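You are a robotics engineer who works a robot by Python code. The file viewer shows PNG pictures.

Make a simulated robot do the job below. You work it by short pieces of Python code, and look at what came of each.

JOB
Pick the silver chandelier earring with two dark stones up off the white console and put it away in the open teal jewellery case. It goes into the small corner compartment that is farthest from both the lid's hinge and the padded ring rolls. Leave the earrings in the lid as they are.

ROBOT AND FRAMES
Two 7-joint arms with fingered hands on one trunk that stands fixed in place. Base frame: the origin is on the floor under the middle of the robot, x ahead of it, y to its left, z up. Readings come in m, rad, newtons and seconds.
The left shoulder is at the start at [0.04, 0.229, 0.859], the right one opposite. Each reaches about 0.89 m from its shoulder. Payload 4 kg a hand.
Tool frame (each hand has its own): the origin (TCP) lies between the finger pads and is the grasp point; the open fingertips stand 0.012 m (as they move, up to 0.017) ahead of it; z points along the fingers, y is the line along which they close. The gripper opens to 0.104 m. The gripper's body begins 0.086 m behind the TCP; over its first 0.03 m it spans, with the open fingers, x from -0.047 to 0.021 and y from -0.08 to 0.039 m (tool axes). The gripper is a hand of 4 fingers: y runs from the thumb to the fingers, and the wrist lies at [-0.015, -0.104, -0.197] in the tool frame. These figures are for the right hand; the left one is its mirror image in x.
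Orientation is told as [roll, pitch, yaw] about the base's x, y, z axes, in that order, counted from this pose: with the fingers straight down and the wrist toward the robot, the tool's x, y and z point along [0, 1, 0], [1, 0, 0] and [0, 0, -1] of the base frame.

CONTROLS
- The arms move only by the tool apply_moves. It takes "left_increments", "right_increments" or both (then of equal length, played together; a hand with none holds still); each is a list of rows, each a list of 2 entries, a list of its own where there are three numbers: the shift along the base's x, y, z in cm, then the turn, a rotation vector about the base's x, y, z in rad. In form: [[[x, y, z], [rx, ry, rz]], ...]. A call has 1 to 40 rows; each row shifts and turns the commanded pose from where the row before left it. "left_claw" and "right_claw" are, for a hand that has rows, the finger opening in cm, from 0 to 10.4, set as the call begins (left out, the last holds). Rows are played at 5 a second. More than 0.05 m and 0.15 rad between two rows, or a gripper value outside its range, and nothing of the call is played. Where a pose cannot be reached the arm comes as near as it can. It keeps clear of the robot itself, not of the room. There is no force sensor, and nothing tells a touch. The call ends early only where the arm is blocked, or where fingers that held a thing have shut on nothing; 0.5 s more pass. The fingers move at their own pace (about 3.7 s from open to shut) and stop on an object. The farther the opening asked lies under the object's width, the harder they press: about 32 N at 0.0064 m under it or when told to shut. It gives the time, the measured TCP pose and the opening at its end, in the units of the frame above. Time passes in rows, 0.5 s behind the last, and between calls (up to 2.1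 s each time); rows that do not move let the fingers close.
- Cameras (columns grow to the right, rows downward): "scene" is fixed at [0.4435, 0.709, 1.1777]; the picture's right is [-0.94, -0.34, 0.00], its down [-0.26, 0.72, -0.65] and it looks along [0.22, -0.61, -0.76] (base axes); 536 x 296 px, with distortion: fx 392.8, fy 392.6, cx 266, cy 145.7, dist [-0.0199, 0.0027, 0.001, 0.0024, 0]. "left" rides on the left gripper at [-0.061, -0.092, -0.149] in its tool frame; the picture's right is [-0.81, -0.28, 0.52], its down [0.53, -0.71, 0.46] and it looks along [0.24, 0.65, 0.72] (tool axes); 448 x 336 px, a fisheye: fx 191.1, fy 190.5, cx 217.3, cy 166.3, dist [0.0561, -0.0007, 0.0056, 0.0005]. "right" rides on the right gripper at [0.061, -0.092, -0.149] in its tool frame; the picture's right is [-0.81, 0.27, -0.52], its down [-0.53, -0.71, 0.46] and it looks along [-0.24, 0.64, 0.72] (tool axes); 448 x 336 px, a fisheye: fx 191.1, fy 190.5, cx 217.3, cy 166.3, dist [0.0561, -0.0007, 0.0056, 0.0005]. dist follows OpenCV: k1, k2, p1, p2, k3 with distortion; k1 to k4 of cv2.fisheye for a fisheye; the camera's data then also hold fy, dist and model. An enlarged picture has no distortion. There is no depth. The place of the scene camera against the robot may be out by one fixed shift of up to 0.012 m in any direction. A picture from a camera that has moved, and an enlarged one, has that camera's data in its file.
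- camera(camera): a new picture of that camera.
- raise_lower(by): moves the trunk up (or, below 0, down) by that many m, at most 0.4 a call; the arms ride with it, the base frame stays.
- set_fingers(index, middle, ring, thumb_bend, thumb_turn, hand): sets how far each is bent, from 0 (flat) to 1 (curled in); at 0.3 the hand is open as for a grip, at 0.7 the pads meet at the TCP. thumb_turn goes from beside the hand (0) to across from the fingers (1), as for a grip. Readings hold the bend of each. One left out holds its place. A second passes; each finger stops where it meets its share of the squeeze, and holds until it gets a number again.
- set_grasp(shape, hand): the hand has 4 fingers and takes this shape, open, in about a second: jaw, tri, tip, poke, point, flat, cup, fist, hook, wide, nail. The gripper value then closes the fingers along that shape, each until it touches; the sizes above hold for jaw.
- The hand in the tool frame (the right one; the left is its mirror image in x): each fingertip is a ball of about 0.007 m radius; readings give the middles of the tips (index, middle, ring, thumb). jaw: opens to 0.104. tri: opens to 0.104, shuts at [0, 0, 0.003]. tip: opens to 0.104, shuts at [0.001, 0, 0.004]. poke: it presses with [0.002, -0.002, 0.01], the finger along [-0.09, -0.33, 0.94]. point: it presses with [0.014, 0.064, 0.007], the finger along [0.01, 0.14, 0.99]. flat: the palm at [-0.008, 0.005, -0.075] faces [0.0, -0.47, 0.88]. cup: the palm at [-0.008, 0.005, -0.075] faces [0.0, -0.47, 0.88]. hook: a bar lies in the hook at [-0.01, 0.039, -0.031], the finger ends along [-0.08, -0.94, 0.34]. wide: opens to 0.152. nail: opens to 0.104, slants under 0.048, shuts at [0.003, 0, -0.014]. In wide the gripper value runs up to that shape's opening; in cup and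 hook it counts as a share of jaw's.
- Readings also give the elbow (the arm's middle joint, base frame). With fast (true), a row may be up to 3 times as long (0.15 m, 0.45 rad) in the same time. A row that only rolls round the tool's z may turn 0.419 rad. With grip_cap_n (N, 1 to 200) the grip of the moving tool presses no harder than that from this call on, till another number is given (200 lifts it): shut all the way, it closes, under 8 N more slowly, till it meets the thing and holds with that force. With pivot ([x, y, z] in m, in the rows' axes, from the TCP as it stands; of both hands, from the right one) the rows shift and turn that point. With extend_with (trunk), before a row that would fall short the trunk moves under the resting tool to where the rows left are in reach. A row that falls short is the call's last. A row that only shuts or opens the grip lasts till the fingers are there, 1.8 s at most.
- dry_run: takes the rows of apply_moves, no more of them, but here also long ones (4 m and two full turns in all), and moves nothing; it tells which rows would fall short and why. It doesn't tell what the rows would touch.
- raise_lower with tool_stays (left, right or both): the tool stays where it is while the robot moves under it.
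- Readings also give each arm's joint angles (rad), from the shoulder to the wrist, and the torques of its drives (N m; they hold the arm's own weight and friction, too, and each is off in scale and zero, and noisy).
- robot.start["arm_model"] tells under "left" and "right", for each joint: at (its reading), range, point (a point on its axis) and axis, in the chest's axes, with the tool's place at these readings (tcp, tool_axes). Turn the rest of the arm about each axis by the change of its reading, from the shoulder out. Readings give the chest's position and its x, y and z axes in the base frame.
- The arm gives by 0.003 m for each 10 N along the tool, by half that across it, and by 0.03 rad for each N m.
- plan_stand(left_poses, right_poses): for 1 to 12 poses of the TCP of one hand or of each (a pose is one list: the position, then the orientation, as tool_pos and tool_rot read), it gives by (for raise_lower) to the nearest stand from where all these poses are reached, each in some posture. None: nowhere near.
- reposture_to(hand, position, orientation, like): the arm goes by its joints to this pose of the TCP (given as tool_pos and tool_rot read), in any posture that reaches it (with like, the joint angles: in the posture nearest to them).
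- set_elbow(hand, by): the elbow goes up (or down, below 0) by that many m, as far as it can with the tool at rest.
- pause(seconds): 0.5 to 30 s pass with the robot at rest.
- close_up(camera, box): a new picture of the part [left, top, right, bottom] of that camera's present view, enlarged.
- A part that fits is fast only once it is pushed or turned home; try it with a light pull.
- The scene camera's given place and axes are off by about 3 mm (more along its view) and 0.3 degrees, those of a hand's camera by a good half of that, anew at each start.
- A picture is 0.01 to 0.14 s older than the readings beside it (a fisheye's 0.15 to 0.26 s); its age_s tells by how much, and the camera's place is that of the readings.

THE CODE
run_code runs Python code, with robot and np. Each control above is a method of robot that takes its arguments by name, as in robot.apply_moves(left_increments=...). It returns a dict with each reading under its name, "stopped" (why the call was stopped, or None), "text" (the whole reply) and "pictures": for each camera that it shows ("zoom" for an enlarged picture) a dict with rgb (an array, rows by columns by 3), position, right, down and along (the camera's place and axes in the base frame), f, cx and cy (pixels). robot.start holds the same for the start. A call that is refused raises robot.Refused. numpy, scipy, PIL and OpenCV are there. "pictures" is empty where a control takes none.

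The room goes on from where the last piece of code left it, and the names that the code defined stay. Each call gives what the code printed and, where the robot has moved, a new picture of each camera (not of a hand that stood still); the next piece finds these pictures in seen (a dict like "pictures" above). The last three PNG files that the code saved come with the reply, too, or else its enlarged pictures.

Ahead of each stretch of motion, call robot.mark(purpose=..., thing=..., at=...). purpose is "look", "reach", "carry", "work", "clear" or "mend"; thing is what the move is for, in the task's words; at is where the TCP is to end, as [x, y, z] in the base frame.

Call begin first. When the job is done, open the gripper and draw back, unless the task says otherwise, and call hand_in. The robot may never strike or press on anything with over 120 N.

Request:
begin()

```text
The code runs in /workdir/runs/start0.
time_s: 0.0
left_tool_pos: [0.4333, 0.4522, 0.7537]
left_tool_rot: [0.002, 0.001, 0.006]
left_opening: 0.1036
left_shape: jaw
left_bend: [0.3, 0.3, 0.3, 0.3, 0.97]
left_fingertips: [[-0.0066, 0.0586, 0.0033], [0.0105, 0.0594, 0.0044], [0.0277, 0.0602, 0.001], [-0.0003, -0.0597, 0.0023]]
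left_joint angles: [0.044, 1.293, 0.485, 2.124, 1.299, -1.567, 0.412]
left_joint torques: [8.05, 11.49, 8.83, 1.38, -0.13, 1.03, -0.06]
left_elbow: [0.0697, 0.5624, 0.7802]
right_tool_pos: [0.5825, 0.0632, 0.6611]
right_tool_rot: [-0.001, 0.001, 0.001]
right_opening: 0.1037
right_shape: jaw
right_bend: [0.3, 0.3, 0.3, 0.3, 0.97]
right_fingertips: [[0.0058, 0.0581, 0.0026], [-0.0114, 0.0588, 0.0037], [-0.0286, 0.0593, -0.0004], [0.0001, -0.0589, 0.0023]]
right_joint angles: [1.401, 0.15, -1.346, 1.578, -2.388, 1.62, -1.833]
right_joint torques: [18.37, 0.73, 8.64, 1.06, -0.54, -0.12, 0.21]
right_elbow: [0.3823, -0.2495, 0.8066]
trunk travel left (down, up): [-0.065, 0.442]
chest position: [0.0128, -0.0003, 0.8595]
chest axes: [[0.9999, -0.0002, -0.0135], [0.0002, 1.0, 0.0], [0.0135, 0.0, 0.9999]]
at 0 s; pictures: scene, right, left
```

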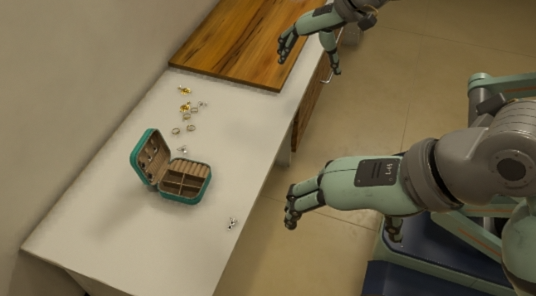

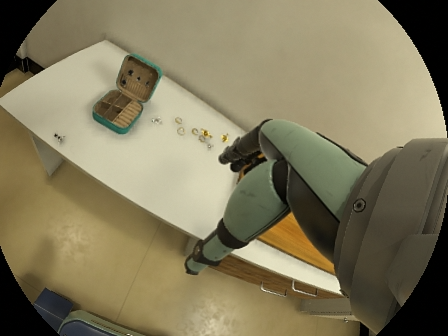

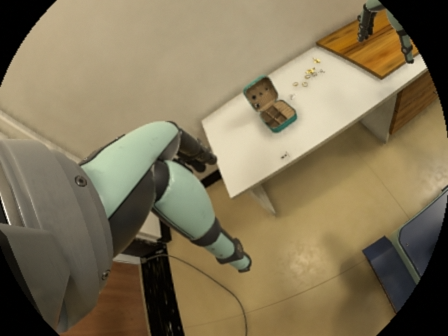

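```python
from PIL import Image
import cv2
print(robot.start.keys())
for k,p in robot.start['pictures'].items():
    print(k,{a:b for a,b in p.items() if a!='rgb'})
def cu(cam,box,name):
    r=robot.close_up(camera=cam,box=box)
    p=r['pictures']['zoom']
    Image.fromarray(p['rgb']).save(name+'.png')
    print(name,p['rgb'].shape,{a:b for a,b in p.items() if a!='rgb'})
    return p
z1=cu('scene',[120,120,220,210],'z1')
z2=cu('scene',[205,203,255,243],'z2')
z3=cu('scene',[150,75,230,165],'z3')
```

```text
dict_keys(['stopped', 'text', 'time_s', 'left_tool_pos', 'left_tool_rot', 'left_opening', 'left_shape', 'left_bend', 'left_fingertips', 'left_joint angles', 'left_joint torques', 'left_elbow', 'right_tool_pos', 'right_tool_rot', 'right_opening', 'right_shape', 'right_bend', 'right_fingertips', 'right_joint angles', 'right_joint torques', 'right_elbow', 'trunk travel left (down, up)', 'chest position', 'chest axes', 'pictures', 'arm_model'])
scene {'position': array([0.4435, 0.709 , 1.1777]), 'right': array([-0.939 , -0.3439,  0.    ]), 'down': array([-0.2625,  0.7167, -0.646 ]), 'along': array([ 0.2222, -0.6066, -0.7633]), 'f': 392.8, 'cx': 266.0, 'cy': 145.7, 'fy': 392.6, 'dist': array([-0.0199,  0.0027,  0.001 ,  0.0024,  0.    ]), 'model': 'radial', 'age_s': 0.123}
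right {'position': array([0.491 , 0.1262, 0.8107]), 'right': array([ 0.2731, -0.8114,  0.5168]), 'down': array([-0.7146, -0.5306, -0.4556]), 'along': array([ 0.6439, -0.2449, -0.7249]), 'f': 191.1, 'cx': 217.3, 'cy': 166.3, 'fy': 190.5, 'dist': array([ 0.0561, -0.0007,  0.0056,  0.0005]), 'model': 'fisheye', 'age_s': 0.207}
left {'position': array([0.341 , 0.3904, 0.9044]), 'right': array([-0.2723, -0.8109, -0.5179]), 'down': array([-0.7167,  0.5301, -0.4532]), 'along': array([ 0.6421,  0.2477, -0.7255]), 'f': 191.1, 'cx': 217.3, 'cy': 166.3, 'fy': 190.5, 'dist': array([ 0.0561, -0.0007,  0.0056,  0.0005]), 'model': 'fisheye', 'age_s': 0.234}
z1 (294, 536, 3) {'position': array([0.4435, 0.709 , 1.1777]), 'right': array([-0.939 , -0.3439,  0.    ]), 'down': array([-0.2625,  0.7167, -0.646 ]), 'along': array([ 0.2222, -0.6066, -0.7633]), 'f': 1274.6, 'cx': 580.9, 'cy': 83.8, 'age_s': 0.123}
z2 (294, 536, 3) {'position': array([0.4435, 0.709 , 1.1777]), 'right': array([-0.939 , -0.3439,  0.    ]), 'down': array([-0.2625,  0.7167, -0.646 ]), 'along': array([ 0.2222, -0.6066, -0.7633]), 'f': 2871.2, 'cx': 531.9, 'cy': -419.4, 'age_s': 0.123}
z3 (294, 536, 3) {'position': array([0.4435, 0.709 , 1.1777]), 'right': array([-0.939 , -0.3439,  0.    ]), 'down': array([-0.2625,  0.7167, -0.646 ]), 'along': array([ 0.2222, -0.6066, -0.7633]), 'f': 1274.6, 'cx': 515.6, 'cy': 230.6, 'age_s': 0.123}
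at 0 s; pictures: z1.png, z2.png, z3.png
```

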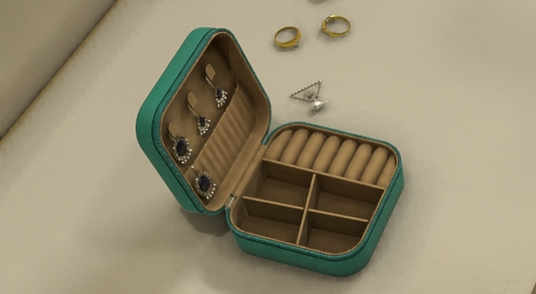

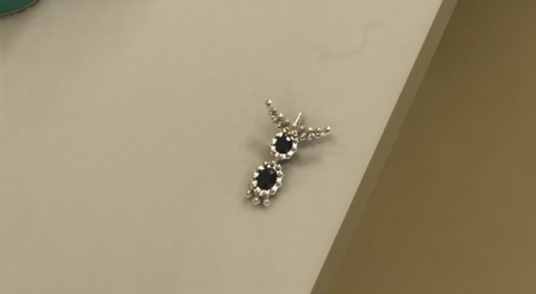

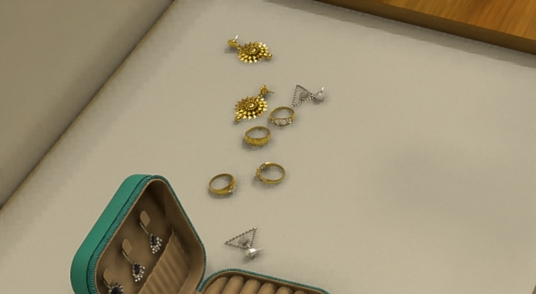

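```python
r1=cu('right',[40,120,80,155],'r1')
l1=cu('left',[265,138,305,173],'l1')
r2=cu('right',[80,48,180,143],'r2')
```

```text
r1 (448, 448, 3) {'position': array([0.491 , 0.1262, 0.8107]), 'right': array([ 0.2731, -0.8114,  0.5168]), 'down': array([-0.7146, -0.5306, -0.4556]), 'along': array([ 0.6439, -0.2449, -0.7249]), 'f': 1087.7, 'cx': 1363.1, 'cy': 440.3, 'age_s': 0.207}
l1 (448, 448, 3) {'position': array([0.341 , 0.3904, 0.9044]), 'right': array([-0.2723, -0.8109, -0.5179]), 'down': array([-0.7167,  0.5301, -0.4532]), 'along': array([ 0.6421,  0.2477, -0.7255]), 'f': 1671.2, 'cx': -398.6, 'cy': 325.6, 'age_s': 0.234}
r2 (448, 448, 3) {'position': array([0.491 , 0.1262, 0.8107]), 'right': array([ 0.2731, -0.8114,  0.5168]), 'down': array([-0.7146, -0.5306, -0.4556]), 'along': array([ 0.6439, -0.2449, -0.7249]), 'f': 585.1, 'cx': 563.7, 'cy': 503.9, 'age_s': 0.207}
at 0 s; pictures: r1.png, l1.png, r2.png
```

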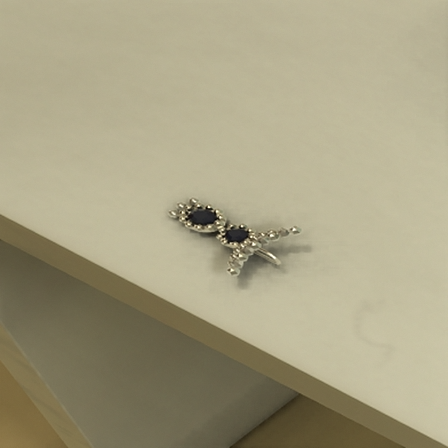

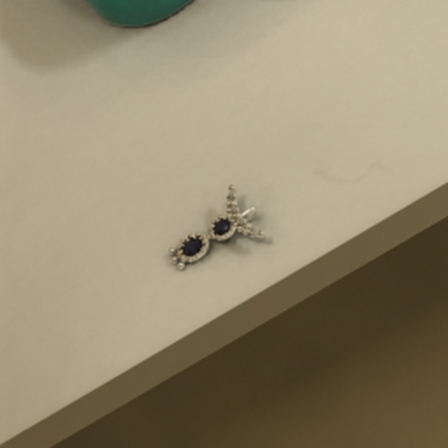

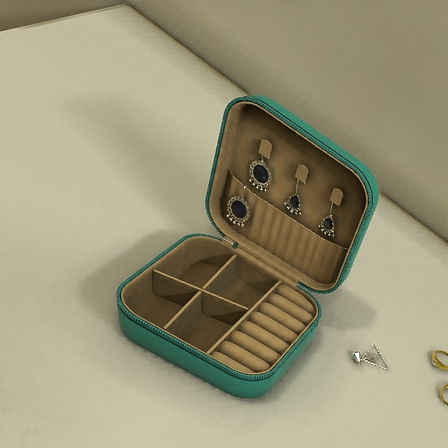

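```python
l2=cu('left',[235,70,310,140],'l2')
z4=cu('scene',[153,153,215,208],'z4')
print(robot.start['arm_model'])
```

```text
l2 (448, 448, 3) {'position': array([0.341 , 0.3904, 0.9044]), 'right': array([-0.2723, -0.8109, -0.5179]), 'down': array([-0.7167,  0.5301, -0.4532]), 'along': array([ 0.6421,  0.2477, -0.7255]), 'f': 954.7, 'cx': -89.3, 'cy': 570.4, 'age_s': 0.234}
z4 (294, 536, 3) {'position': array([0.4435, 0.709 , 1.1777]), 'right': array([-0.939 , -0.3439,  0.    ]), 'down': array([-0.2625,  0.7167, -0.646 ]), 'along': array([ 0.2222, -0.6066, -0.7633]), 'f': 2088.6, 'cx': 705.3, 'cy': -39.0, 'age_s': 0.123}
{'left': {'at': [0.04451, 1.29416, 0.48433, 2.12337, 1.29905, -1.56783, 0.41103], 'range': [[-1.15192, 2.96706], [-0.40143, 2.56563], [-2.56563, 2.56563], [0.03491, 2.51327], [-2.86234, 2.86234], [-2.00713, 2.00713], [-3.00197, 3.00197]], 'point': [[0.0284, 0.1579, 0.0007], [0.0284, 0.2289, 0.0007], [0.0301, 0.3283, -0.0275], [0.06, 0.5641, -0.078], [0.1469, 0.551, -0.0199], [0.3017, 0.4659, 0.1018], [0.3359, 0.4661, 0.0588]], 'axis': [[0.0, -1.0, 0.0], [0.9983, 0.0, 0.0579], [-0.0158, -0.962, 0.2727], [0.5141, -0.2417, -0.8229], [-0.7216, 0.3967, -0.5674], [-0.3086, -0.9179, -0.2494], [-0.6219, -0.0037, 0.7831]], 'slides': [False, False, False, False, False, False, False], 'tcp': [0.4112, 0.4516, -0.0927], 'tool_axes': [[-0.0048, 1.0, 0.0009], [0.9997, 0.0047, 0.0254], [0.0254, 0.001, -0.9997]]}, 'right': {'at': [1.40167, 0.14992, -1.346, 1.57725, -2.38778, 1.61932, -1.83225], 'range': [[-1.15192, 2.96706], [-0.40143, 2.56563], [-2.56563, 2.56563], [0.03491, 2.51327], [-2.86234, 2.86234], [-2.00713, 2.00713], [-3.00197, 3.00197]], 'point': [[0.0284, -0.158, 0.0007], [0.0284, -0.2289, 0.0007], [0.1294, -0.2444, -0.0151], [0.3704, -0.2511, -0.0461], [0.4175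, -0.158, -0.0307], [0.4545, 0.0489, 0.012], [0.4887, 0.0489, -0.031]], 'axis': [[0.0, -1.0, 0.0], [-0.1551, 0.0, -0.9879], [0.9768, -0.1494, -0.1533], [0.1182, -0.2205, 0.9682], [0.1722, 0.9648, 0.1987], [-0.7556, 0.2588, -0.6018], [0.6229, -0.0003, -0.7823]], 'slides': [False, False, False, False, False, False, False], 'tcp': [0.5642, 0.0639, -0.1824], 'tool_axes': [[0.0005, 1.0, 0.0], [0.9996, -0.0005, 0.0267], [0.0267, 0.0, -0.9996]]}}
at 0 s; pictures: l2.png, z4.png
```

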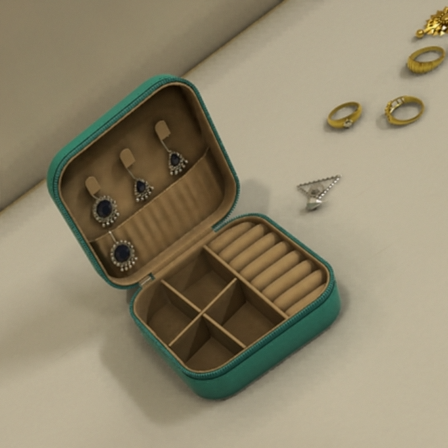

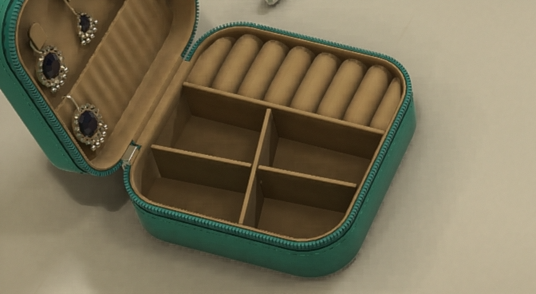

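```python
np.set_printoptions(precision=4,suppress=True)
def ray(p,u,v):
    if 'dist' in p:
        K=np.array([[p['f'],0,p['cx']],[0,p['fy'],p['cy']],[0,0,1]])
        pt=np.array([[[u,v]]],float)
        if p['model']=='fisheye': x,y=cv2.fisheye.undistortPoints(pt,K,np.array(p['dist']))[0,0]
        else: x,y=cv2.undistortPoints(pt,K,np.array(p['dist']))[0,0]
    else:
        x=(u-p['cx'])/p['f'];y=(v-p['cy'])/p['f']
    d=x*p['right']+y*p['down']+p['along']
    return np.array(p['position']),d/np.linalg.norm(d)
def tri(obs):
    A=np.zeros((3,3));b=np.zeros(3);R=[]
    for p,u,v in obs:
        o,d=ray(p,u,v);M=np.eye(3)-np.outer(d,d);A+=M;b+=M@o;R.append((o,M))
    X=np.linalg.solve(A,b)
    return X,np.array([np.linalg.norm(M@(X-o)) for o,M in R])
def onz(p,u,v,z):
    o,d=ray(p,u,v);return o+d*(z-o[2])/d[2]
def proj(p,X):
    X=np.atleast_2d(X)-p['position']
    c=np.stack([X@p['right'],X@p['down'],X@p['along']],1)
    if 'dist' in p:
        K=np.array([[p['f'],0,p['cx']],[0,p['fy'],p['cy']],[0,0,1]])
        if p['model']=='fisheye': return cv2.fisheye.projectPoints(c[None],np.zeros(3),np.zeros(3),K,np.array(p['dist']))[0][0]
        return cv2.projectPoints(c,np.zeros(3),np.zeros(3),K,np.array(p['dist']))[0][:,0]
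    return np.stack([p['f']*c[:,0]/c[:,2]+p['cx'],p['f']*c[:,1]/c[:,2]+p['cy']],1)
F={'big':[(z2,266,178),(r1,202,216),(l1,192,245)],
'small':[(z2,283,145),(r1,236,235),(l1,221,227)],
'wingfar':[(z2,268,103),(r1,296,230),(l1,231,187)],
'wingnear':[(z2,328,129),(r1,232,271),(l1,262,233)],
'drop':[(z2,255,200),(r1,181,206),(l1,174,259)],
'post':[(z2,299,114),(r1,277,263),(l1,253,210)],
'cross':[(z4,255,166),(r2,202,290),(l2,203,313)],
'divHinge':[(z4,152,147),(r2,235,256),(l2,162,279)],
'divFront':[(z4,355,185),(r2,166,328),(l2,245,347)],
'divLeft':[(z4,241,223),(r2,153,270),(l2,169,345)],
'divRoll':[(z4,269,109),(r2,249,310),(l2,237,280)],
'rollFront':[(z4,383,132),(r2,208,353),(l2,283,316)],
'rollHinge':[(z4,184,85),(r2,280,281),(l2,205,246)],
}
P={}
for k,o in F.items():
    X,e=tri(o);P[k]=X;print(k,X,e, tri(o[1:])[0])
```

```text
big [0.651  0.3572 0.4347] [0.0031 0.0017 0.0023] [0.648  0.3566 0.4369]
small [0.6501 0.3468 0.4365] [0.0031 0.0016 0.0023] [0.6474 0.3465 0.4381]
wingfar [0.6589 0.3373 0.4395] [0.003  0.0015 0.0022] [0.6564 0.3371 0.4408]
wingnear [0.6395 0.3383 0.438 ] [0.0031 0.0015 0.0023] [0.637  0.3381 0.4394]
drop [0.6515 0.3639 0.4326] [0.0033 0.0017 0.0024] [0.6486 0.3634 0.4346]
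post [0.6499 0.3355 0.4349] [0.0034 0.0019 0.0018] [0.6474 0.3355 0.4359]
cross [0.7886 0.3066 0.4555] [0.0031 0.0017 0.0034] [0.7844 0.3063 0.4579]
divHinge [0.834  0.3126 0.4556] [0.0028 0.0018 0.0029] [0.8285 0.3119 0.4591]
divFront [0.7454 0.3009 0.4556] [0.0029 0.0014 0.003 ] [0.7425 0.3009 0.4569]
divLeft [0.7799 0.3342 0.4568] [0.0031 0.0018 0.0029] [0.7755 0.3337 0.4594]
divRoll [0.7975 0.2782 0.4543] [0.0032 0.0016 0.0036] [0.7942 0.2784 0.4556]
rollFront [0.7463 0.2736 0.4568] [0.0025 0.0011 0.0015] [0.7449 0.274  0.4567]
rollHinge [0.8375 0.2794 0.4557] [0.0028 0.0018 0.0034] [0.8321 0.2792 0.459 ]
at 0 s; pictures: none, as the robot has not moved
```

```python
def ortho(p,z,x0,x1,y0,y1,s=5000,grid=0.01):
    # image: up=+x, left=+y
    H=int(round((x1-x0)*s));W=int(round((y1-y0)*s))
    xs=x1-(np.arange(H))/s; ys=y1-(np.arange(W))/s
    X,Y=np.meshgrid(xs,ys,indexing='ij')
    uv=proj(p,np.stack([X.ravel(),Y.ravel(),np.full(X.size,z)],1)).astype(np.float32)
    im=cv2.remap(p['rgb'],uv[:,0].reshape(H,W),uv[:,1].reshape(H,W),cv2.INTER_CUBIC)
    im=(255*(im/255.)**0.7).astype(np.uint8)
    if grid:
        ov=im.copy()
        for x in np.arange(np.ceil(x0/grid)*grid,x1,grid):
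            r=int(round((x1-x)*s));cv2.line(ov,(0,r),(W,r),(0,0,255),1);cv2.putText(im,'%.3f'%x,(0,r-2),0,0.35,(255,0,0),1)
        for y in np.arange(np.ceil(y0/grid)*grid,y1,grid):
            c=int(round((y1-y)*s));cv2.line(ov,(c,0),(c,H),(0,0,255),1);cv2.putText(im,'%.3f'%y,(c+2,10),0,0.35,(255,0,0),1)
        im=cv2.addWeighted(im,0.8,ov,0.2,0)
    return im
ims=[ortho(z4,0.4557,0.72,0.86,0.23,0.36,4000),ortho(r2,0.458,0.72,0.86,0.23,0.36,4000),ortho(l2,0.458,0.72,0.86,0.23,0.36,4000)]
Image.fromarray(np.hstack(ims)).save('o.png')
Image.fromarray(cv2.resize(r2['rgb'][200:420,100:340],None,fx=4,fy=4,interpolation=cv2.INTER_CUBIC)).save('a.png')
Image.fromarray(cv2.resize(l2['rgb'][200:420,110:350],None,fx=4,fy=4,interpolation=cv2.INTER_CUBIC)).save('b.png')
```

```text
at 0 s; pictures: o.png, a.png, b.png
```

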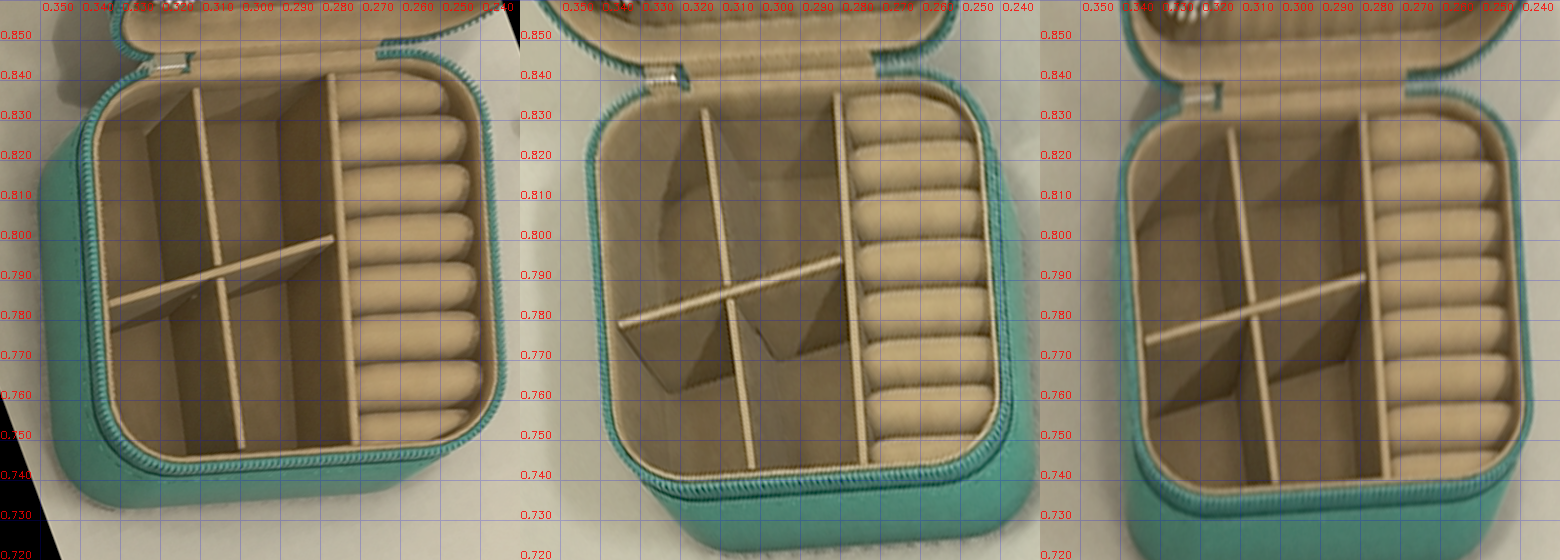

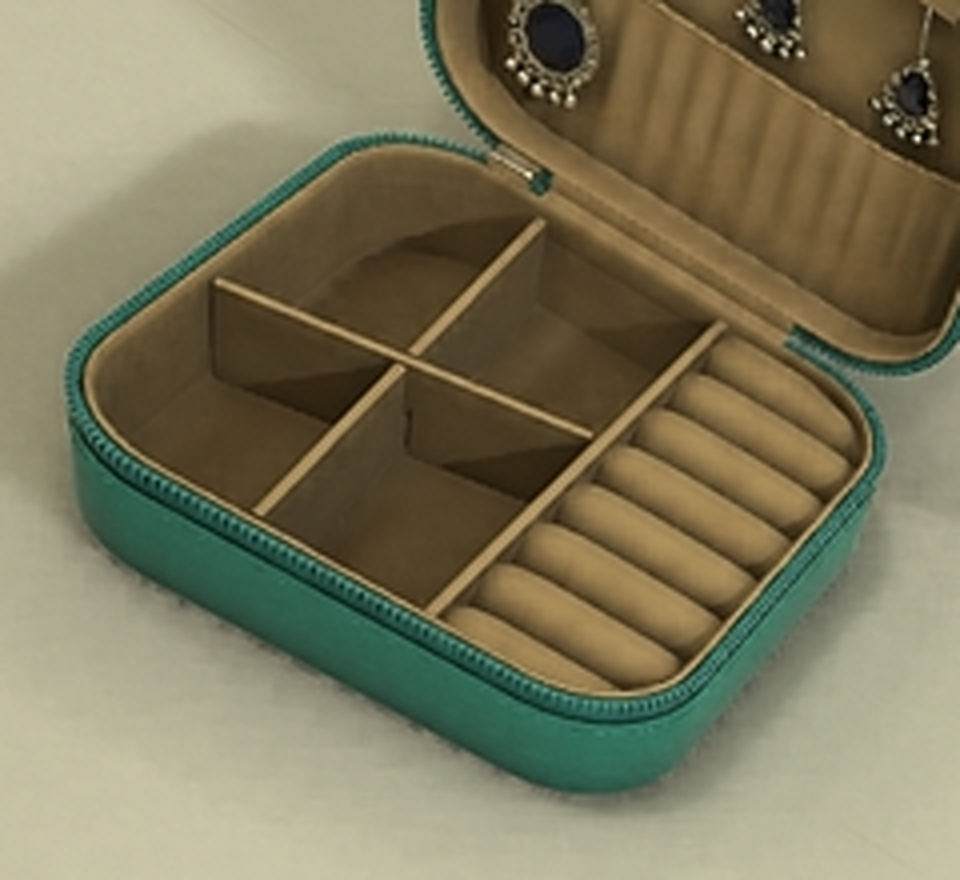

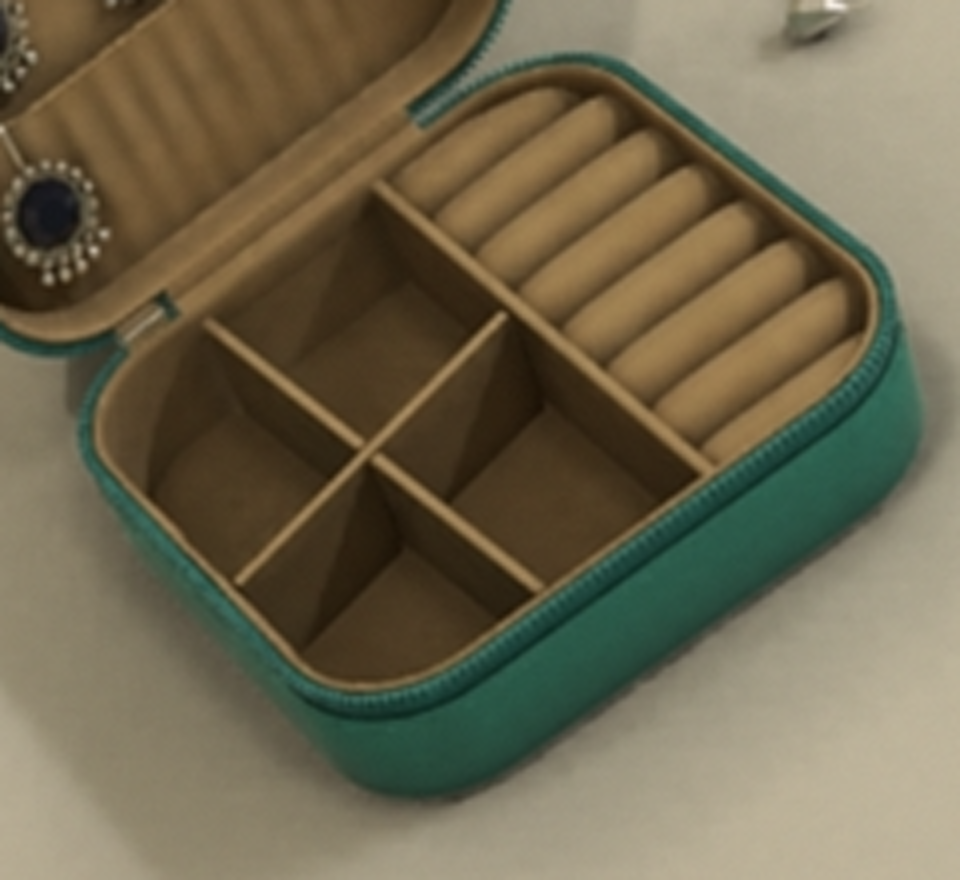

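```python
def crop(p,x0,y0,x1,y1,s=6,g=1.0):
    im=cv2.resize(p['rgb'][y0:y1,x0:x1],None,fx=s,fy=s,interpolation=cv2.INTER_CUBIC)
    return (255*(im/255.)**g).astype(np.uint8)
Image.fromarray(crop(z2,220,85,350,220)).save('a.png')
Image.fromarray(crop(r1,155,180,325,300)).save('b.png')
Image.fromarray(crop(l1,155,170,285,285)).save('c.png')
from scipy.spatial.transform import Rotation as Rot
for hand,sg in (('left',-1),('right',1)):
  for yaw in (0,0.4,0.8,1.2,1.57):
    out=[]
    for tilt in (0,0.15,0.3,0.5,0.7):
        R=Rot.from_rotvec([0,-tilt,0])*Rot.from_rotvec([0,0,sg*yaw])
        e=R.as_euler('xyz')
        r=robot.plan_stand(**{hand+'_poses':[[0.762,0.319,0.455,*e]]})
        out.append(r.get('by'))
    print(hand,yaw,out)
print(r['text'])
```

```text
left 0 [None, None, 0.0, 0.0, 0.0]
left 0.4 [None, None, None, None, 0.0]
left 0.8 [None, None, None, None, None]
left 1.2 [None, None, None, None, None]
left 1.57 [None, None, None, None, None]
right 0 [None, None, None, None, None]
right 0.4 [None, None, None, None, None]
right 0.8 [None, None, None, None, None]
right 1.2 [None, None, None, None, None]
right 1.57 [None, None, None, None, None]
by: None
at 0 s; pictures: scene, a.png, b.png, c.png
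```

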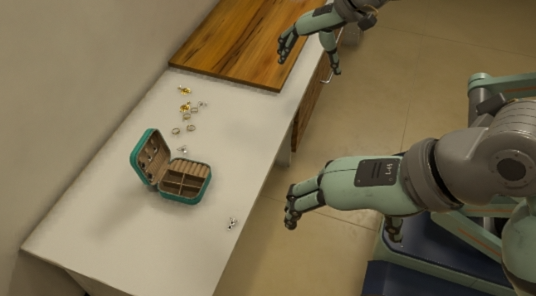

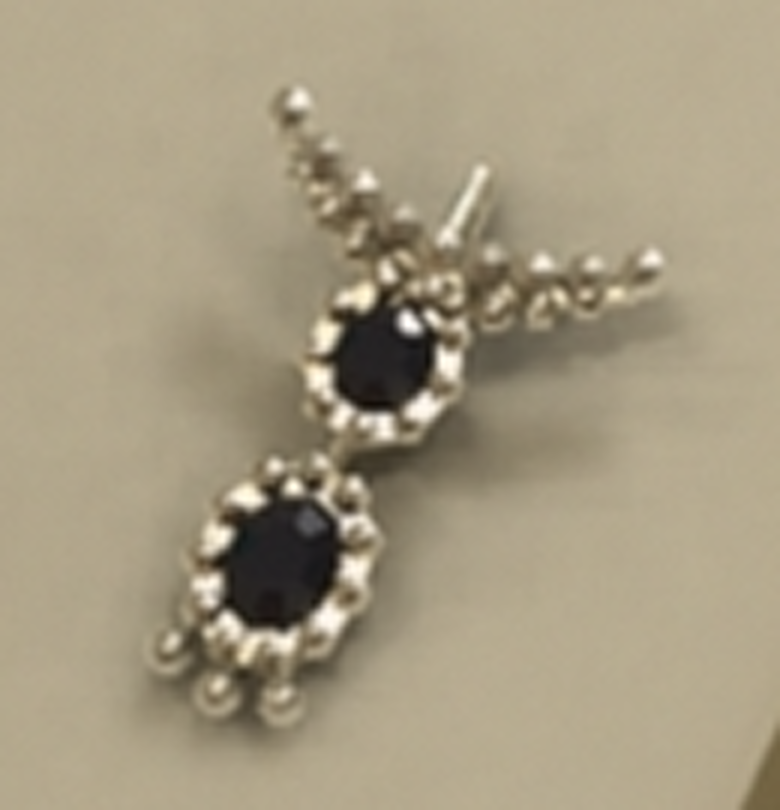

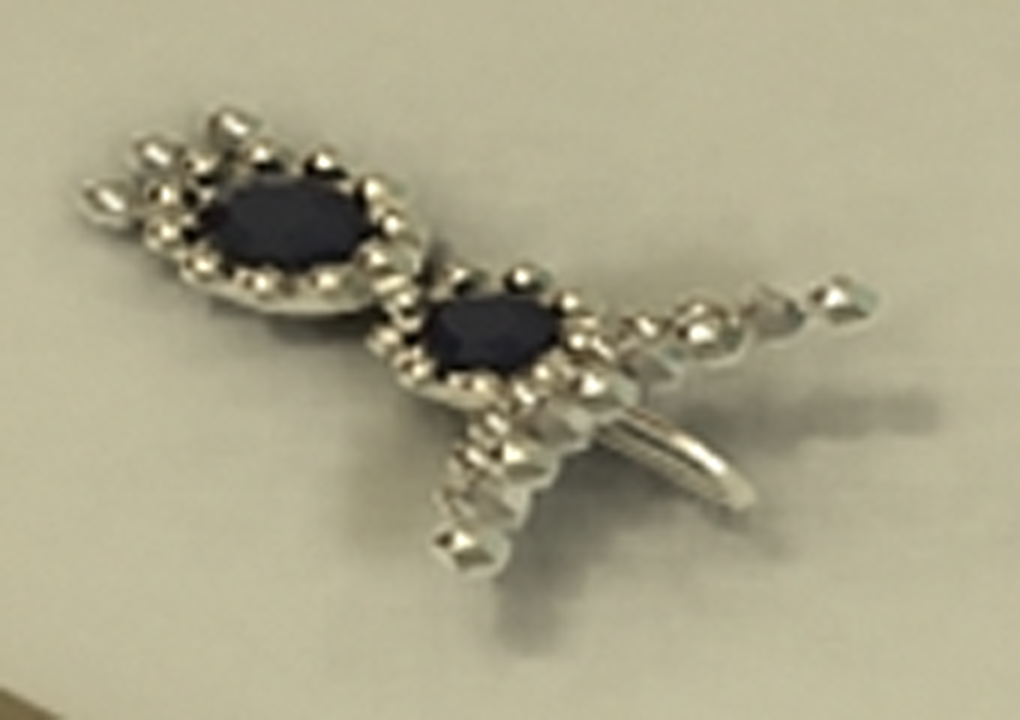

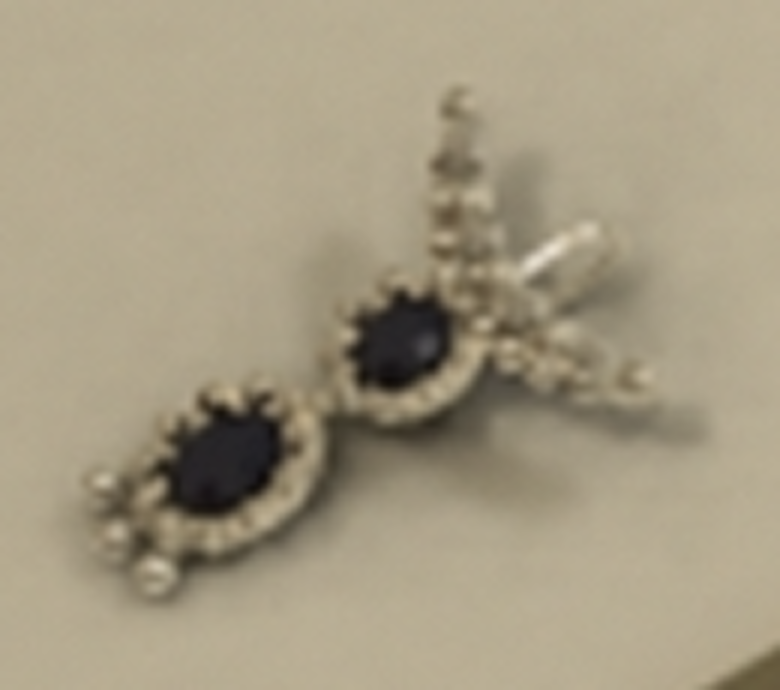

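```python
from scipy.optimize import least_squares
am=robot.start['arm_model']['left']
q0=np.array(am['at']);pts=np.array(am['point']);axs=np.array(am['axis']);rng=np.array(am['range'])
R0=np.array([[0,1,0],[1,0,0],[0,0,-1.]]).T
def fk(q,chest=None,axes=None):
    chest=np.array(robot.start['chest position'] if chest is None else chest);A=np.array(robot.start['chest axes'] if axes is None else axes).T
    R=np.eye(3);t=np.zeros(3);J=[]
    for i in range(7):
        J.append(A@(R@pts[i]+t)+chest)
        Ri=Rot.from_rotvec(axs[i]/np.linalg.norm(axs[i])*(q[i]-q0[i])).as_matrix()
        t=R@(pts[i]-Ri@pts[i])+t;R=R@Ri
    return A@(R@np.array(am['tcp'])+t)+chest, A@R@np.array(am['tool_axes']).T, np.array(J)
print(fk(q0))
def RT(e): return Rot.from_euler('xyz',e).as_matrix()@R0
for yaw in (-1.57,-1.2,-0.9,-0.6,-0.3,0,0.3,0.6,0.9,1.2,1.57):
    out=[]
    for tilt in (0,0.1,0.2,0.3,0.4,0.5,0.7,0.9):
        R=Rot.from_rotvec([0,-tilt,0])*Rot.from_rotvec([0,0,yaw])
        e=R.as_euler('xyz')
        r=robot.plan_stand(left_poses=[[0.762,0.319,0.455,*e]])
        out.append(r.get('by'))
    r=robot.plan_stand(left_poses=[[0.648,0.352,0.43,0,0,yaw]])
    print(yaw,out,'pick',r.get('by'))
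```

```text
(array([0.4228, 0.4512, 0.7613]), array([[-0.0046,  0.9999,  0.0119],
       [ 1.    ,  0.0045,  0.001 ],
       [ 0.001 ,  0.0119, -0.9999]]), array([[0.0412, 0.1576, 0.8598],
       [0.0413, 0.2286, 0.8598],
       [0.0426, 0.328 , 0.8316],
       [0.0719, 0.5638, 0.7807],
       [0.1595, 0.5507, 0.8376],
       [0.3159, 0.4655, 0.9572],
       [0.3496, 0.4657, 0.9138]]))
-1.57 [None, None, None, None, None, None, None, None] pick None
-1.2 [None, None, None, None, None, None, None, None] pick None
-0.9 [None, None, None, None, None, None, None, None] pick None
-0.6 [None, None, None, None, None, None, None, None] pick 0.0
-0.3 [None, None, None, None, 0.0, 0.0, 0.0, None] pick 0.0
0 [None, None, None, 0.0, 0.0, 0.0, 0.0, 0.0] pick 0.0
0.3 [None, None, 0.0, 0.0, 0.0, 0.0, 0.0, 0.0] pick 0.0
0.6 [None, None, None, 0.0, 0.0, 0.0, 0.0, 0.0] pick 0.0
0.9 [None, None, None, None, 0.0, 0.0, 0.0, 0.0] pick 0.0
1.2 [None, None, None, None, None, None, 0.0, 0.0] pick 0.0
1.57 [None, None, None, None, None, None, None, None] pick None
at 0 s; pictures: scene
```

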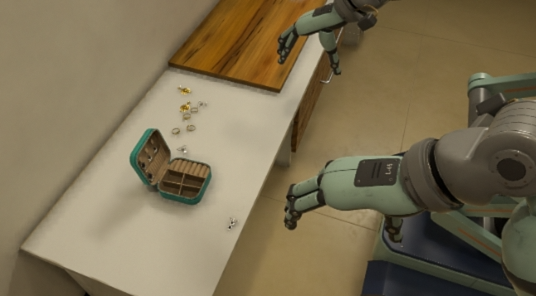

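```python
h1=cu('scene',[270,150,420,250],'h1')
h2=cu('scene',[265,5,365,85],'h2')
S=robot.start['pictures']
print(tri([(S['scene'],279,90),(S['left'],381,77)]))
print(tri([(S['scene'],168,63),(S['left'],318,42)]))
print(tri([(S['scene'],21,247),(S['left'],202,121),(S['right'],106,41)]))
print(tri([(S['left'],231,196),(S['right'],0,99)]))
h3=cu('left',[150,110,290,290],'h3')
```

```text
h1 (294, 536, 3) {'position': array([0.4435, 0.709 , 1.1777]), 'right': array([-0.939 , -0.3439,  0.    ]), 'down': array([-0.2625,  0.7167, -0.646 ]), 'along': array([ 0.2222, -0.6066, -0.7633]), 'f': 1149.9, 'cx': 36.7, 'cy': -12.5, 'age_s': 0.123}
h2 (294, 536, 3) {'position': array([0.4435, 0.709 , 1.1777]), 'right': array([-0.939 , -0.3439,  0.    ]), 'down': array([-0.2625,  0.7167, -0.646 ]), 'along': array([ 0.2222, -0.6066, -0.7633]), 'f': 1431.2, 'cx': 89.3, 'cy': 514.8, 'age_s': 0.123}
(array([ 0.6951, -0.0828,  0.4354]), array([0.0026, 0.0026]))
(array([ 1.063 , -0.1033,  0.4223]), array([0.0015, 0.0015]))
(array([1.0393, 0.5468, 0.4293]), array([0.0035, 0.0032, 0.0027]))
(array([0.6319, 0.5453, 0.4336]), array([0.0028, 0.0028]))
h3 (448, 448, 3) {'position': array([0.341 , 0.3904, 0.9044]), 'right': array([-0.2723, -0.8109, -0.5179]), 'down': array([-0.7167,  0.5301, -0.4532]), 'along': array([ 0.6421,  0.2477, -0.7255]), 'f': 411.8, 'cx': 216.3, 'cy': 129.9, 'age_s': 0.234}
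at 0 s; pictures: h1.png, h2.png, h3.png
```

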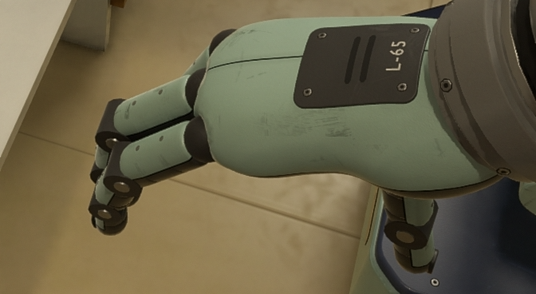

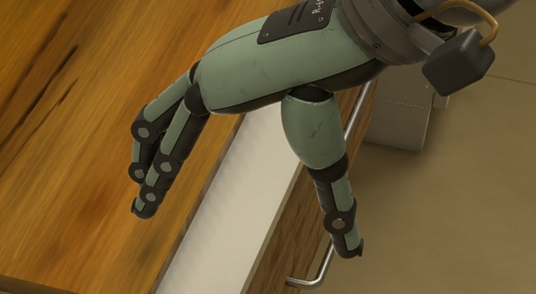

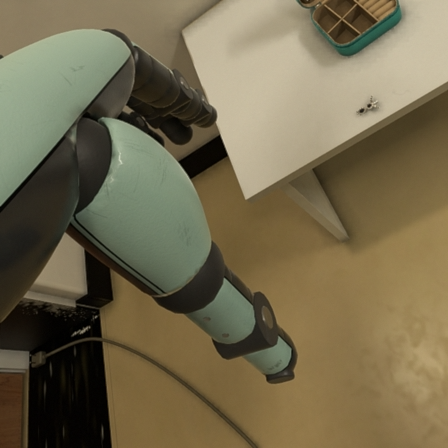

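```python
def c2p(o,s,X,Y): return (o[0]+(X+.5)/s-.5,o[1]+(Y+.5)/s-.5)
OBS=[]  # (cam id, pic, name, u, v)
def add(cam,p,o,s,d):
    for k,(X,Y) in d.items(): OBS.append((cam,p,k,*c2p(o,s,X,Y)))
add('s',z2,(220,85),6,dict(wf=(293,105),wn=(647,266),small=(383,358),big=(280,565),df=(168,655),dm=(217,695),dn=(283,705),cb=(448,252)))
add('r',r1,(155,180),6,dict(wf=(845,300),wn=(470,548),small=(492,328),big=(287,222),df=(230,125),dm=(157,158),dn=(105,202),cb=(600,392)))
add('l',l1,(155,170),6,dict(wf=(458,105),wn=(637,383),small=(400,340),big=(222,455),df=(105,488),dm=(115,538),dn=(155,577)))
add('r',r2,(100,200),4,dict(dL=(217,282),cross=(410,358),dH=(541,222),dR=(592,435),rH=(722,325),fL=(213,372)))
add('l',l2,(110,200),4,dict(dL=(239,582),cross=(369,451),dH=(208,321),dR=(504,316),rH=(378,185)))
for k,(c,r) in dict(dL=(110,303),cross=(220,272),dH=(196,90),dR=(332,238),rH=(331,75)).items():
    OBS.append(('s',z4,k,*proj(z4,np.array([0.86-r/4000,0.36-c/4000,0.4557]))[0]))
OBS=[o for o in OBS if o[2]!='fL']
def corr(p,c):
    # c: 6 params in camera axes
    A=np.stack([p['right'],p['down'],p['along']],1)
    B=A@Rot.from_rotvec(c[3:]).as_matrix()
    q=dict(p);q['position']=p['position']+A@c[:3];q['right'],q['down'],q['along']=B.T
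    return q
def BA(OBS,verbose=True):
    names=sorted({o[2] for o in OBS})
    X0=np.array([tri([(o[1],o[3],o[4]) for o in OBS if o[2]==n])[0] for n in names])
    sig={'s':[0.006]*3+[0.004]*3,'r':[0.0018]*3+[0.003]*3,'l':[0.0018]*3+[0.003]*3}
    cams=list(sig)
    def res(x):
        C=x[:18].reshape(3,6);X=x[18:].reshape(-1,3);r=[]
        for i,c in enumerate(cams): r+=list(C[i]/np.array(sig[c]))
        for cam,p,n,u,v in OBS:
            q=corr(p,C[cams.index(cam)]);Xn=X[names.index(n)]
            o,d=ray(q,u,v);e=(Xn-o)-d*((Xn-o)@d)
            r+=list(e/0.0003)
        return np.array(r)
    s=least_squares(res,np.r_[np.zeros(18),X0.ravel()],x_scale=0.001)
    cov=np.linalg.inv(s.jac.T@s.jac);sd=np.sqrt(np.diag(cov))
    C=dict(zip(cams,s.x[:18].reshape(3,6)));X=dict(zip(names,s.x[18:].reshape(-1,3)))
    if verbose:
        print('cost',s.cost,len(OBS));print(C)
        for i,n in enumerate(names): print(n,X[n],sd[18+3*i:21+3*i])
    return C,X
C,X=BA(OBS)
ims=[ortho(corr(p,C[c]),X['small'][2]-0.001,0.625,0.675,0.325,0.375,10000,0.005) for p,c in ((z2,'s'),(r1,'r'),(l1,'l'))]
Image.fromarray(np.hstack(ims)).save('o.png')
```

```text
cost 7.774411263064358 38
{'s': array([ 0.0031,  0.0009,  0.0047, -0.0004,  0.0009, -0.0008]), 'r': array([-0.001 ,  0.    ,  0.0016, -0.0018,  0.0006,  0.0012]), 'l': array([-0.0008, -0.0006, -0.0019,  0.0013, -0.0009, -0.0021])}
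big [0.6494 0.3563 0.4362] [0.0024 0.0017 0.0037]
cb [0.6476 0.3399 0.4397] [0.0023 0.0017 0.0037]
cross [0.7856 0.306  0.4587] [0.0033 0.0017 0.0037]
dH [0.8304 0.3119 0.4587] [0.0036 0.0017 0.0037]
dL [0.7777 0.3331 0.4585] [0.0032 0.0017 0.0036]
dR [0.7938 0.2783 0.4585] [0.0034 0.0016 0.0037]
df [0.6527 0.362  0.435 ] [0.0024 0.0017 0.0037]
dm [0.6498 0.3629 0.4344] [0.0024 0.0017 0.0037]
dn [0.6466 0.3624 0.4344] [0.0023 0.0017 0.0037]
rH [0.8339 0.2788 0.459 ] [0.0037 0.0017 0.0038]
small [0.6485 0.3457 0.4386] [0.0023 0.0017 0.0037]
wf [0.657  0.3364 0.4417] [0.0024 0.0016 0.0037]
wn [0.6382 0.3375 0.4395] [0.0023 0.0016 0.0037]
at 0 s; pictures: o.png
```

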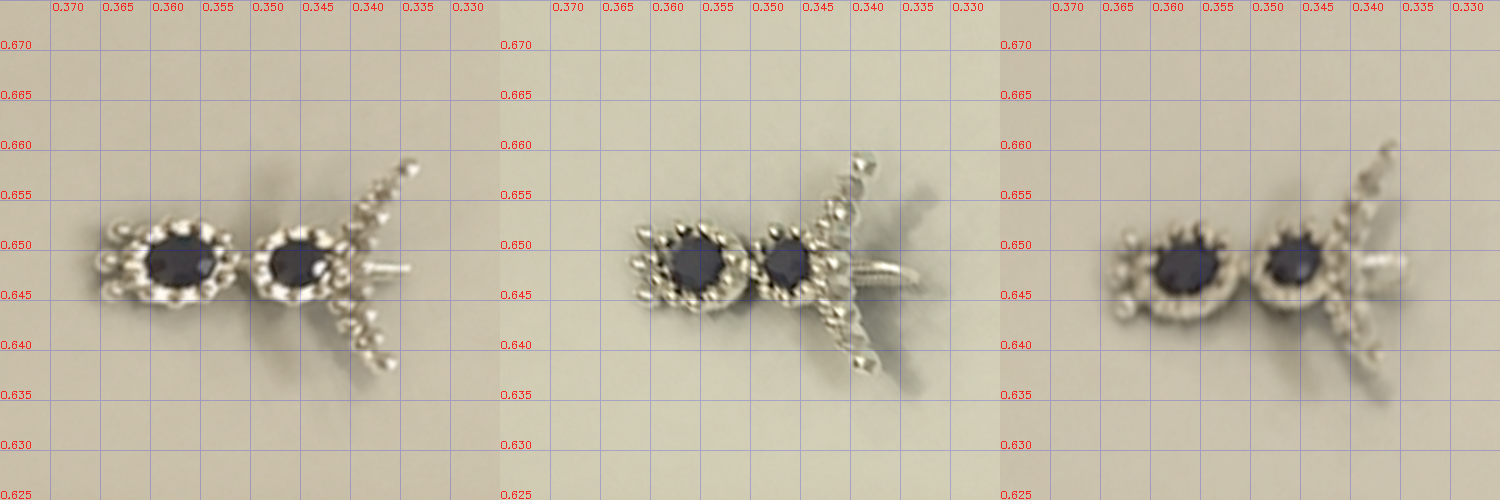

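```python
p0=np.array(robot.start['left_tool_pos']);e0=np.array(robot.start['left_tool_rot'])
def RR(yaw,tilt,az=0.0):
    return Rot.from_rotvec(np.array([np.sin(az),-np.cos(az),0])*tilt)*Rot.from_rotvec([0,0,yaw])
def row(pa,Ra,pb,Rb): return [list((np.array(pb)-pa)*100),list((Rb*Ra.inv()).as_rotvec())]
pk=np.array([0.649,0.351,0.43]);Rk=RR(-0.09,0)
for yaw,tilt in ((0.7,0.1),(0.7,0.2),(0.7,0.25),(0.7,0.3),(0.7,0.35),(0.5,0.2)):
    pl=np.array([0.762,0.319,0.45]);Rl=RR(yaw,tilt)
    r=robot.dry_run(left_increments=[row(p0,Rot.from_euler('xyz',e0),pk,Rk),row(pk,Rk,pl,Rl)])
    w=pl+Rl.as_matrix()@R0@np.array([0.015,-0.104,-0.197])
    print(yaw,tilt,np.linalg.norm(w-[0.041,0.229,0.859]),np.linalg.norm(w-[0.041,0.229,0.797]),r['text'])
```

```text
0.7 0.1 0.6524320870688617 0.6340325446683319 every row is in reach
left fingertips at the last pose, as now bent (base frame): [[0.807, 0.352, 0.453], [0.797, 0.365, 0.451], [0.786, 0.379, 0.454], [0.714, 0.281, 0.444]]
0.7 0.2 0.6396340662769454 0.6196799129817435 every row is in reach
left fingertips at the last pose, as now bent (base frame): [[0.806, 0.352, 0.458], [0.797, 0.365, 0.455], [0.786, 0.379, 0.457], [0.715, 0.281, 0.44]]
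0.7 0.25 0.6340946296123954 0.6132991896276313 every row is in reach
left fingertips at the last pose, as now bent (base frame): [[0.806, 0.352, 0.46], [0.796, 0.365, 0.457], [0.786, 0.379, 0.458], [0.715, 0.281, 0.438]]
0.7 0.3 0.6291681728596819 0.6074937106482259 every row is in reach
left fingertips at the last pose, as now bent (base frame): [[0.806, 0.352, 0.462], [0.796, 0.365, 0.459], [0.785, 0.379, 0.459], [0.716, 0.281, 0.436]]
0.7 0.35 0.6248816410599121 0.6022948169448235 every row is in reach
left fingertips at the last pose, as now bent (base frame): [[0.805, 0.352, 0.465], [0.796, 0.365, 0.46], [0.785, 0.379, 0.461], [0.717, 0.281, 0.434]]
0.5 0.2 0.6332043603659807 0.6128550132735541 every row is in reach
left fingertips at the last pose, as now bent (base frame): [[0.812, 0.342, 0.459], [0.805, 0.357, 0.456], [0.797, 0.372, 0.459], [0.708, 0.291, 0.439]]
at 0 s; pictures: scene
```

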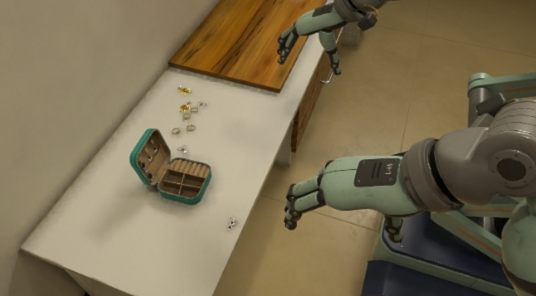

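```python
for yaw,tilt in ((0.0,0),(0.3,0),(0.7,0.),(0.9,0),(0.9,0.1),(1.2,0.1),(1.2,0.2),(1.2,0.3),(1.57,0.2),(1.57,0.4),(-0.6,0.2),(-0.6,0.35)):
    pl=np.array([0.762,0.319,0.44]);Rl=RR(yaw,tilt)
    r=robot.dry_run(left_increments=[row(p0,Rot.from_euler('xyz',e0),pk,Rk),row(pk,Rk,pl,Rl)])
    w=pl+Rl.as_matrix()@R0@np.array([0.015,-0.104,-0.197])
    print(yaw,tilt,'%.3f %.3f'%(np.linalg.norm(w-[0.041,0.229,0.859]),np.linalg.norm(w-[0.041,0.229,0.797])),r['text'].split('left fingertips')[0])
```

```text
0.0 0 0.664 0.646 every row is in reach

0.3 0 0.660 0.642 every row is in reach

0.7 0.0 0.671 0.653 left hand would fall short: row 2 (row 2: the arm is stretched; short by 0.004 m and 0.017 rad; the last pose is in reach with the trunk moved by -0.05 m; with extend_with the robot looks for a place from which the rows are in reach)

0.9 0 0.682 0.664 left hand would fall short: row 2 (row 2: the arm is stretched; short by 0.012 m and 0.087 rad; no clear posture reaches the last pose from here; with extend_with the robot looks for a place from which the rows are in reach)

0.9 0.1 0.667 0.648 every row is in reach

1.2 0.1 0.689 0.671 left hand would fall short: row 2 (row 2: the arm is stretched; short by 0.014 m and 0.14 rad; no clear posture reaches the last pose from here; with extend_with the robot looks for a place from which the rows are in reach)

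1.2 0.2 0.674 0.655 left hand would fall short: row 2 (row 2: the arm is stretched; short by 0.006 m and 0.052 rad; the last pose is in reach with the trunk moved by -0.05 m; with extend_with the robot looks for a place from which the rows are in reach)

1.2 0.3 0.661 0.640 every row is in reach

1.57 0.2 0.705 0.688 left hand would fall short: row 2 (row 2: the arm is stretched; short by 0.02 m and 0.279 rad; no clear posture reaches the last pose from here; with extend_with the robot looks for a place from which the rows are in reach)

1.57 0.4 0.676 0.656 left hand would fall short: row 2 (row 2: the arm is stretched; short by 0.006 m and 0.07 rad; the last pose is in reach with the trunk moved by -0.05 m; with extend_with the robot looks for a place from which the rows are in reach)

-0.6 0.2 0.672 0.652 left hand would fall short: row 2 (row 2: the arm is stretched; short by 0.006 m and 0.035 rad; the last pose is in reach with the trunk moved by -0.05 m; with extend_with the robot looks for a place from which the rows are in reach)

-0.6 0.35 0.657 0.635 every row is in reach
at 0 s; pictures: scene
```

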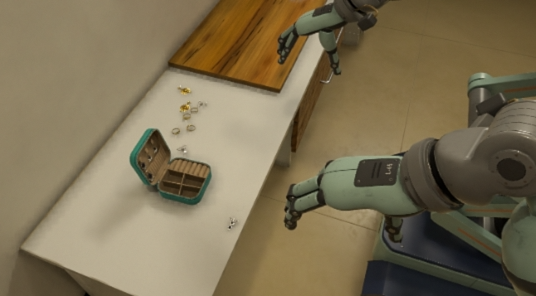

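```python
THING='silver chandelier earring with two dark stones'
robot.mark(purpose='reach',thing=THING,at=[0.649,0.354,0.43])
r=robot.raise_lower(by=-0.06);print(r['text'])
r=robot.set_grasp(shape='nail',hand='left');print(r['text'])
st=r
```

```text
time_s: 1.3
left_tool_pos: [0.431, 0.4523, 0.696]
left_tool_rot: [0.001, 0.003, 0.007]
left_opening: 0.1036
left_shape: jaw
left_bend: [0.3, 0.3, 0.3, 0.3, 0.97]
left_fingertips: [[-0.0066, 0.0586, 0.0033], [0.0105, 0.0594, 0.0044], [0.0277, 0.0602, 0.001], [-0.0003, -0.0597, 0.0023]]
left_joint angles: [0.044, 1.295, 0.485, 2.121, 1.299, -1.567, 0.41]
left_joint torques: [8.23, 11.3, 8.56, 0.99, -0.33, 1.07, -0.11]
left_elbow: [0.0718, 0.5614, 0.7244]
right_tool_pos: [0.583, 0.063, 0.603]
right_tool_rot: [-0.001, 0.001, 0.001]
right_opening: 0.1037
right_shape: jaw
right_bend: [0.3, 0.3, 0.3, 0.3, 0.97]
right_fingertips: [[0.0058, 0.0581, 0.0026], [-0.0114, 0.0588, 0.0037], [-0.0286, 0.0593, -0.0004], [0.0001, -0.0589, 0.0023]]
right_joint angles: [1.4, 0.152, -1.346, 1.576, -2.388, 1.618, -1.834]
right_joint torques: [18.77, 1.04, 8.48, 0.78, -0.61, -0.37, 0.15]
right_elbow: [0.3801, -0.2538, 0.7524]
trunk travel left (down, up): [-0.005, 0.502]
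chest position: [0.0107, -0.0018, 0.8004]
chest axes: [[0.9999, -0.0002, -0.0132], [0.0002, 1.0, 0.0], [0.0132, 0.0, 0.9999]]
time_s: 2.2
left_tool_pos: [0.432, 0.4526, 0.6973]
left_tool_rot: [0.001, 0.003, 0.007]
left_opening: 0.1035
left_shape: nail
left_bend: [0.3, 0.9, 0.92, 0.3, 0.97]
left_fingertips: [[0.0002, 0.0579, 0.0026], [0.0084, -0.0033, -0.0427], [0.0254, -0.0066, -0.051], [-0.0003, -0.0597, 0.0023]]
left_joint angles: [0.042, 1.295, 0.482, 2.122, 1.297, -1.564, 0.414]
left_joint torques: [8.52, 11.31, 8.64, 0.79, -0.14, 1.01, -0.03]
left_elbow: [0.0718, 0.5614, 0.7244]
right_tool_pos: [0.5825, 0.0629, 0.6017]
right_tool_rot: [-0.001, 0.003, 0.001]
right_opening: 0.1037
right_shape: jaw
right_bend: [0.3, 0.3, 0.3, 0.3, 0.97]
right_fingertips: [[0.0058, 0.0581, 0.0026], [-0.0114, 0.0588, 0.0037], [-0.0286, 0.0593, -0.0004], [0.0001, -0.0589, 0.0023]]
right_joint angles: [1.4, 0.152, -1.346, 1.576, -2.389, 1.618, -1.834]
right_joint torques: [18.65, 0.94, 8.48, 0.49, -0.58, -0.19, 0.14]
right_elbow: [0.3801, -0.2538, 0.7524]
trunk travel left (down, up): [-0.005, 0.502]
chest position: [0.0109, -0.0018, 0.8004]
chest axes: [[0.9999, -0.0002, -0.0135], [0.0002, 1.0, 0.0], [0.0135, 0.0, 0.9999]]
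at 2 s; pictures: scene, right, left
```

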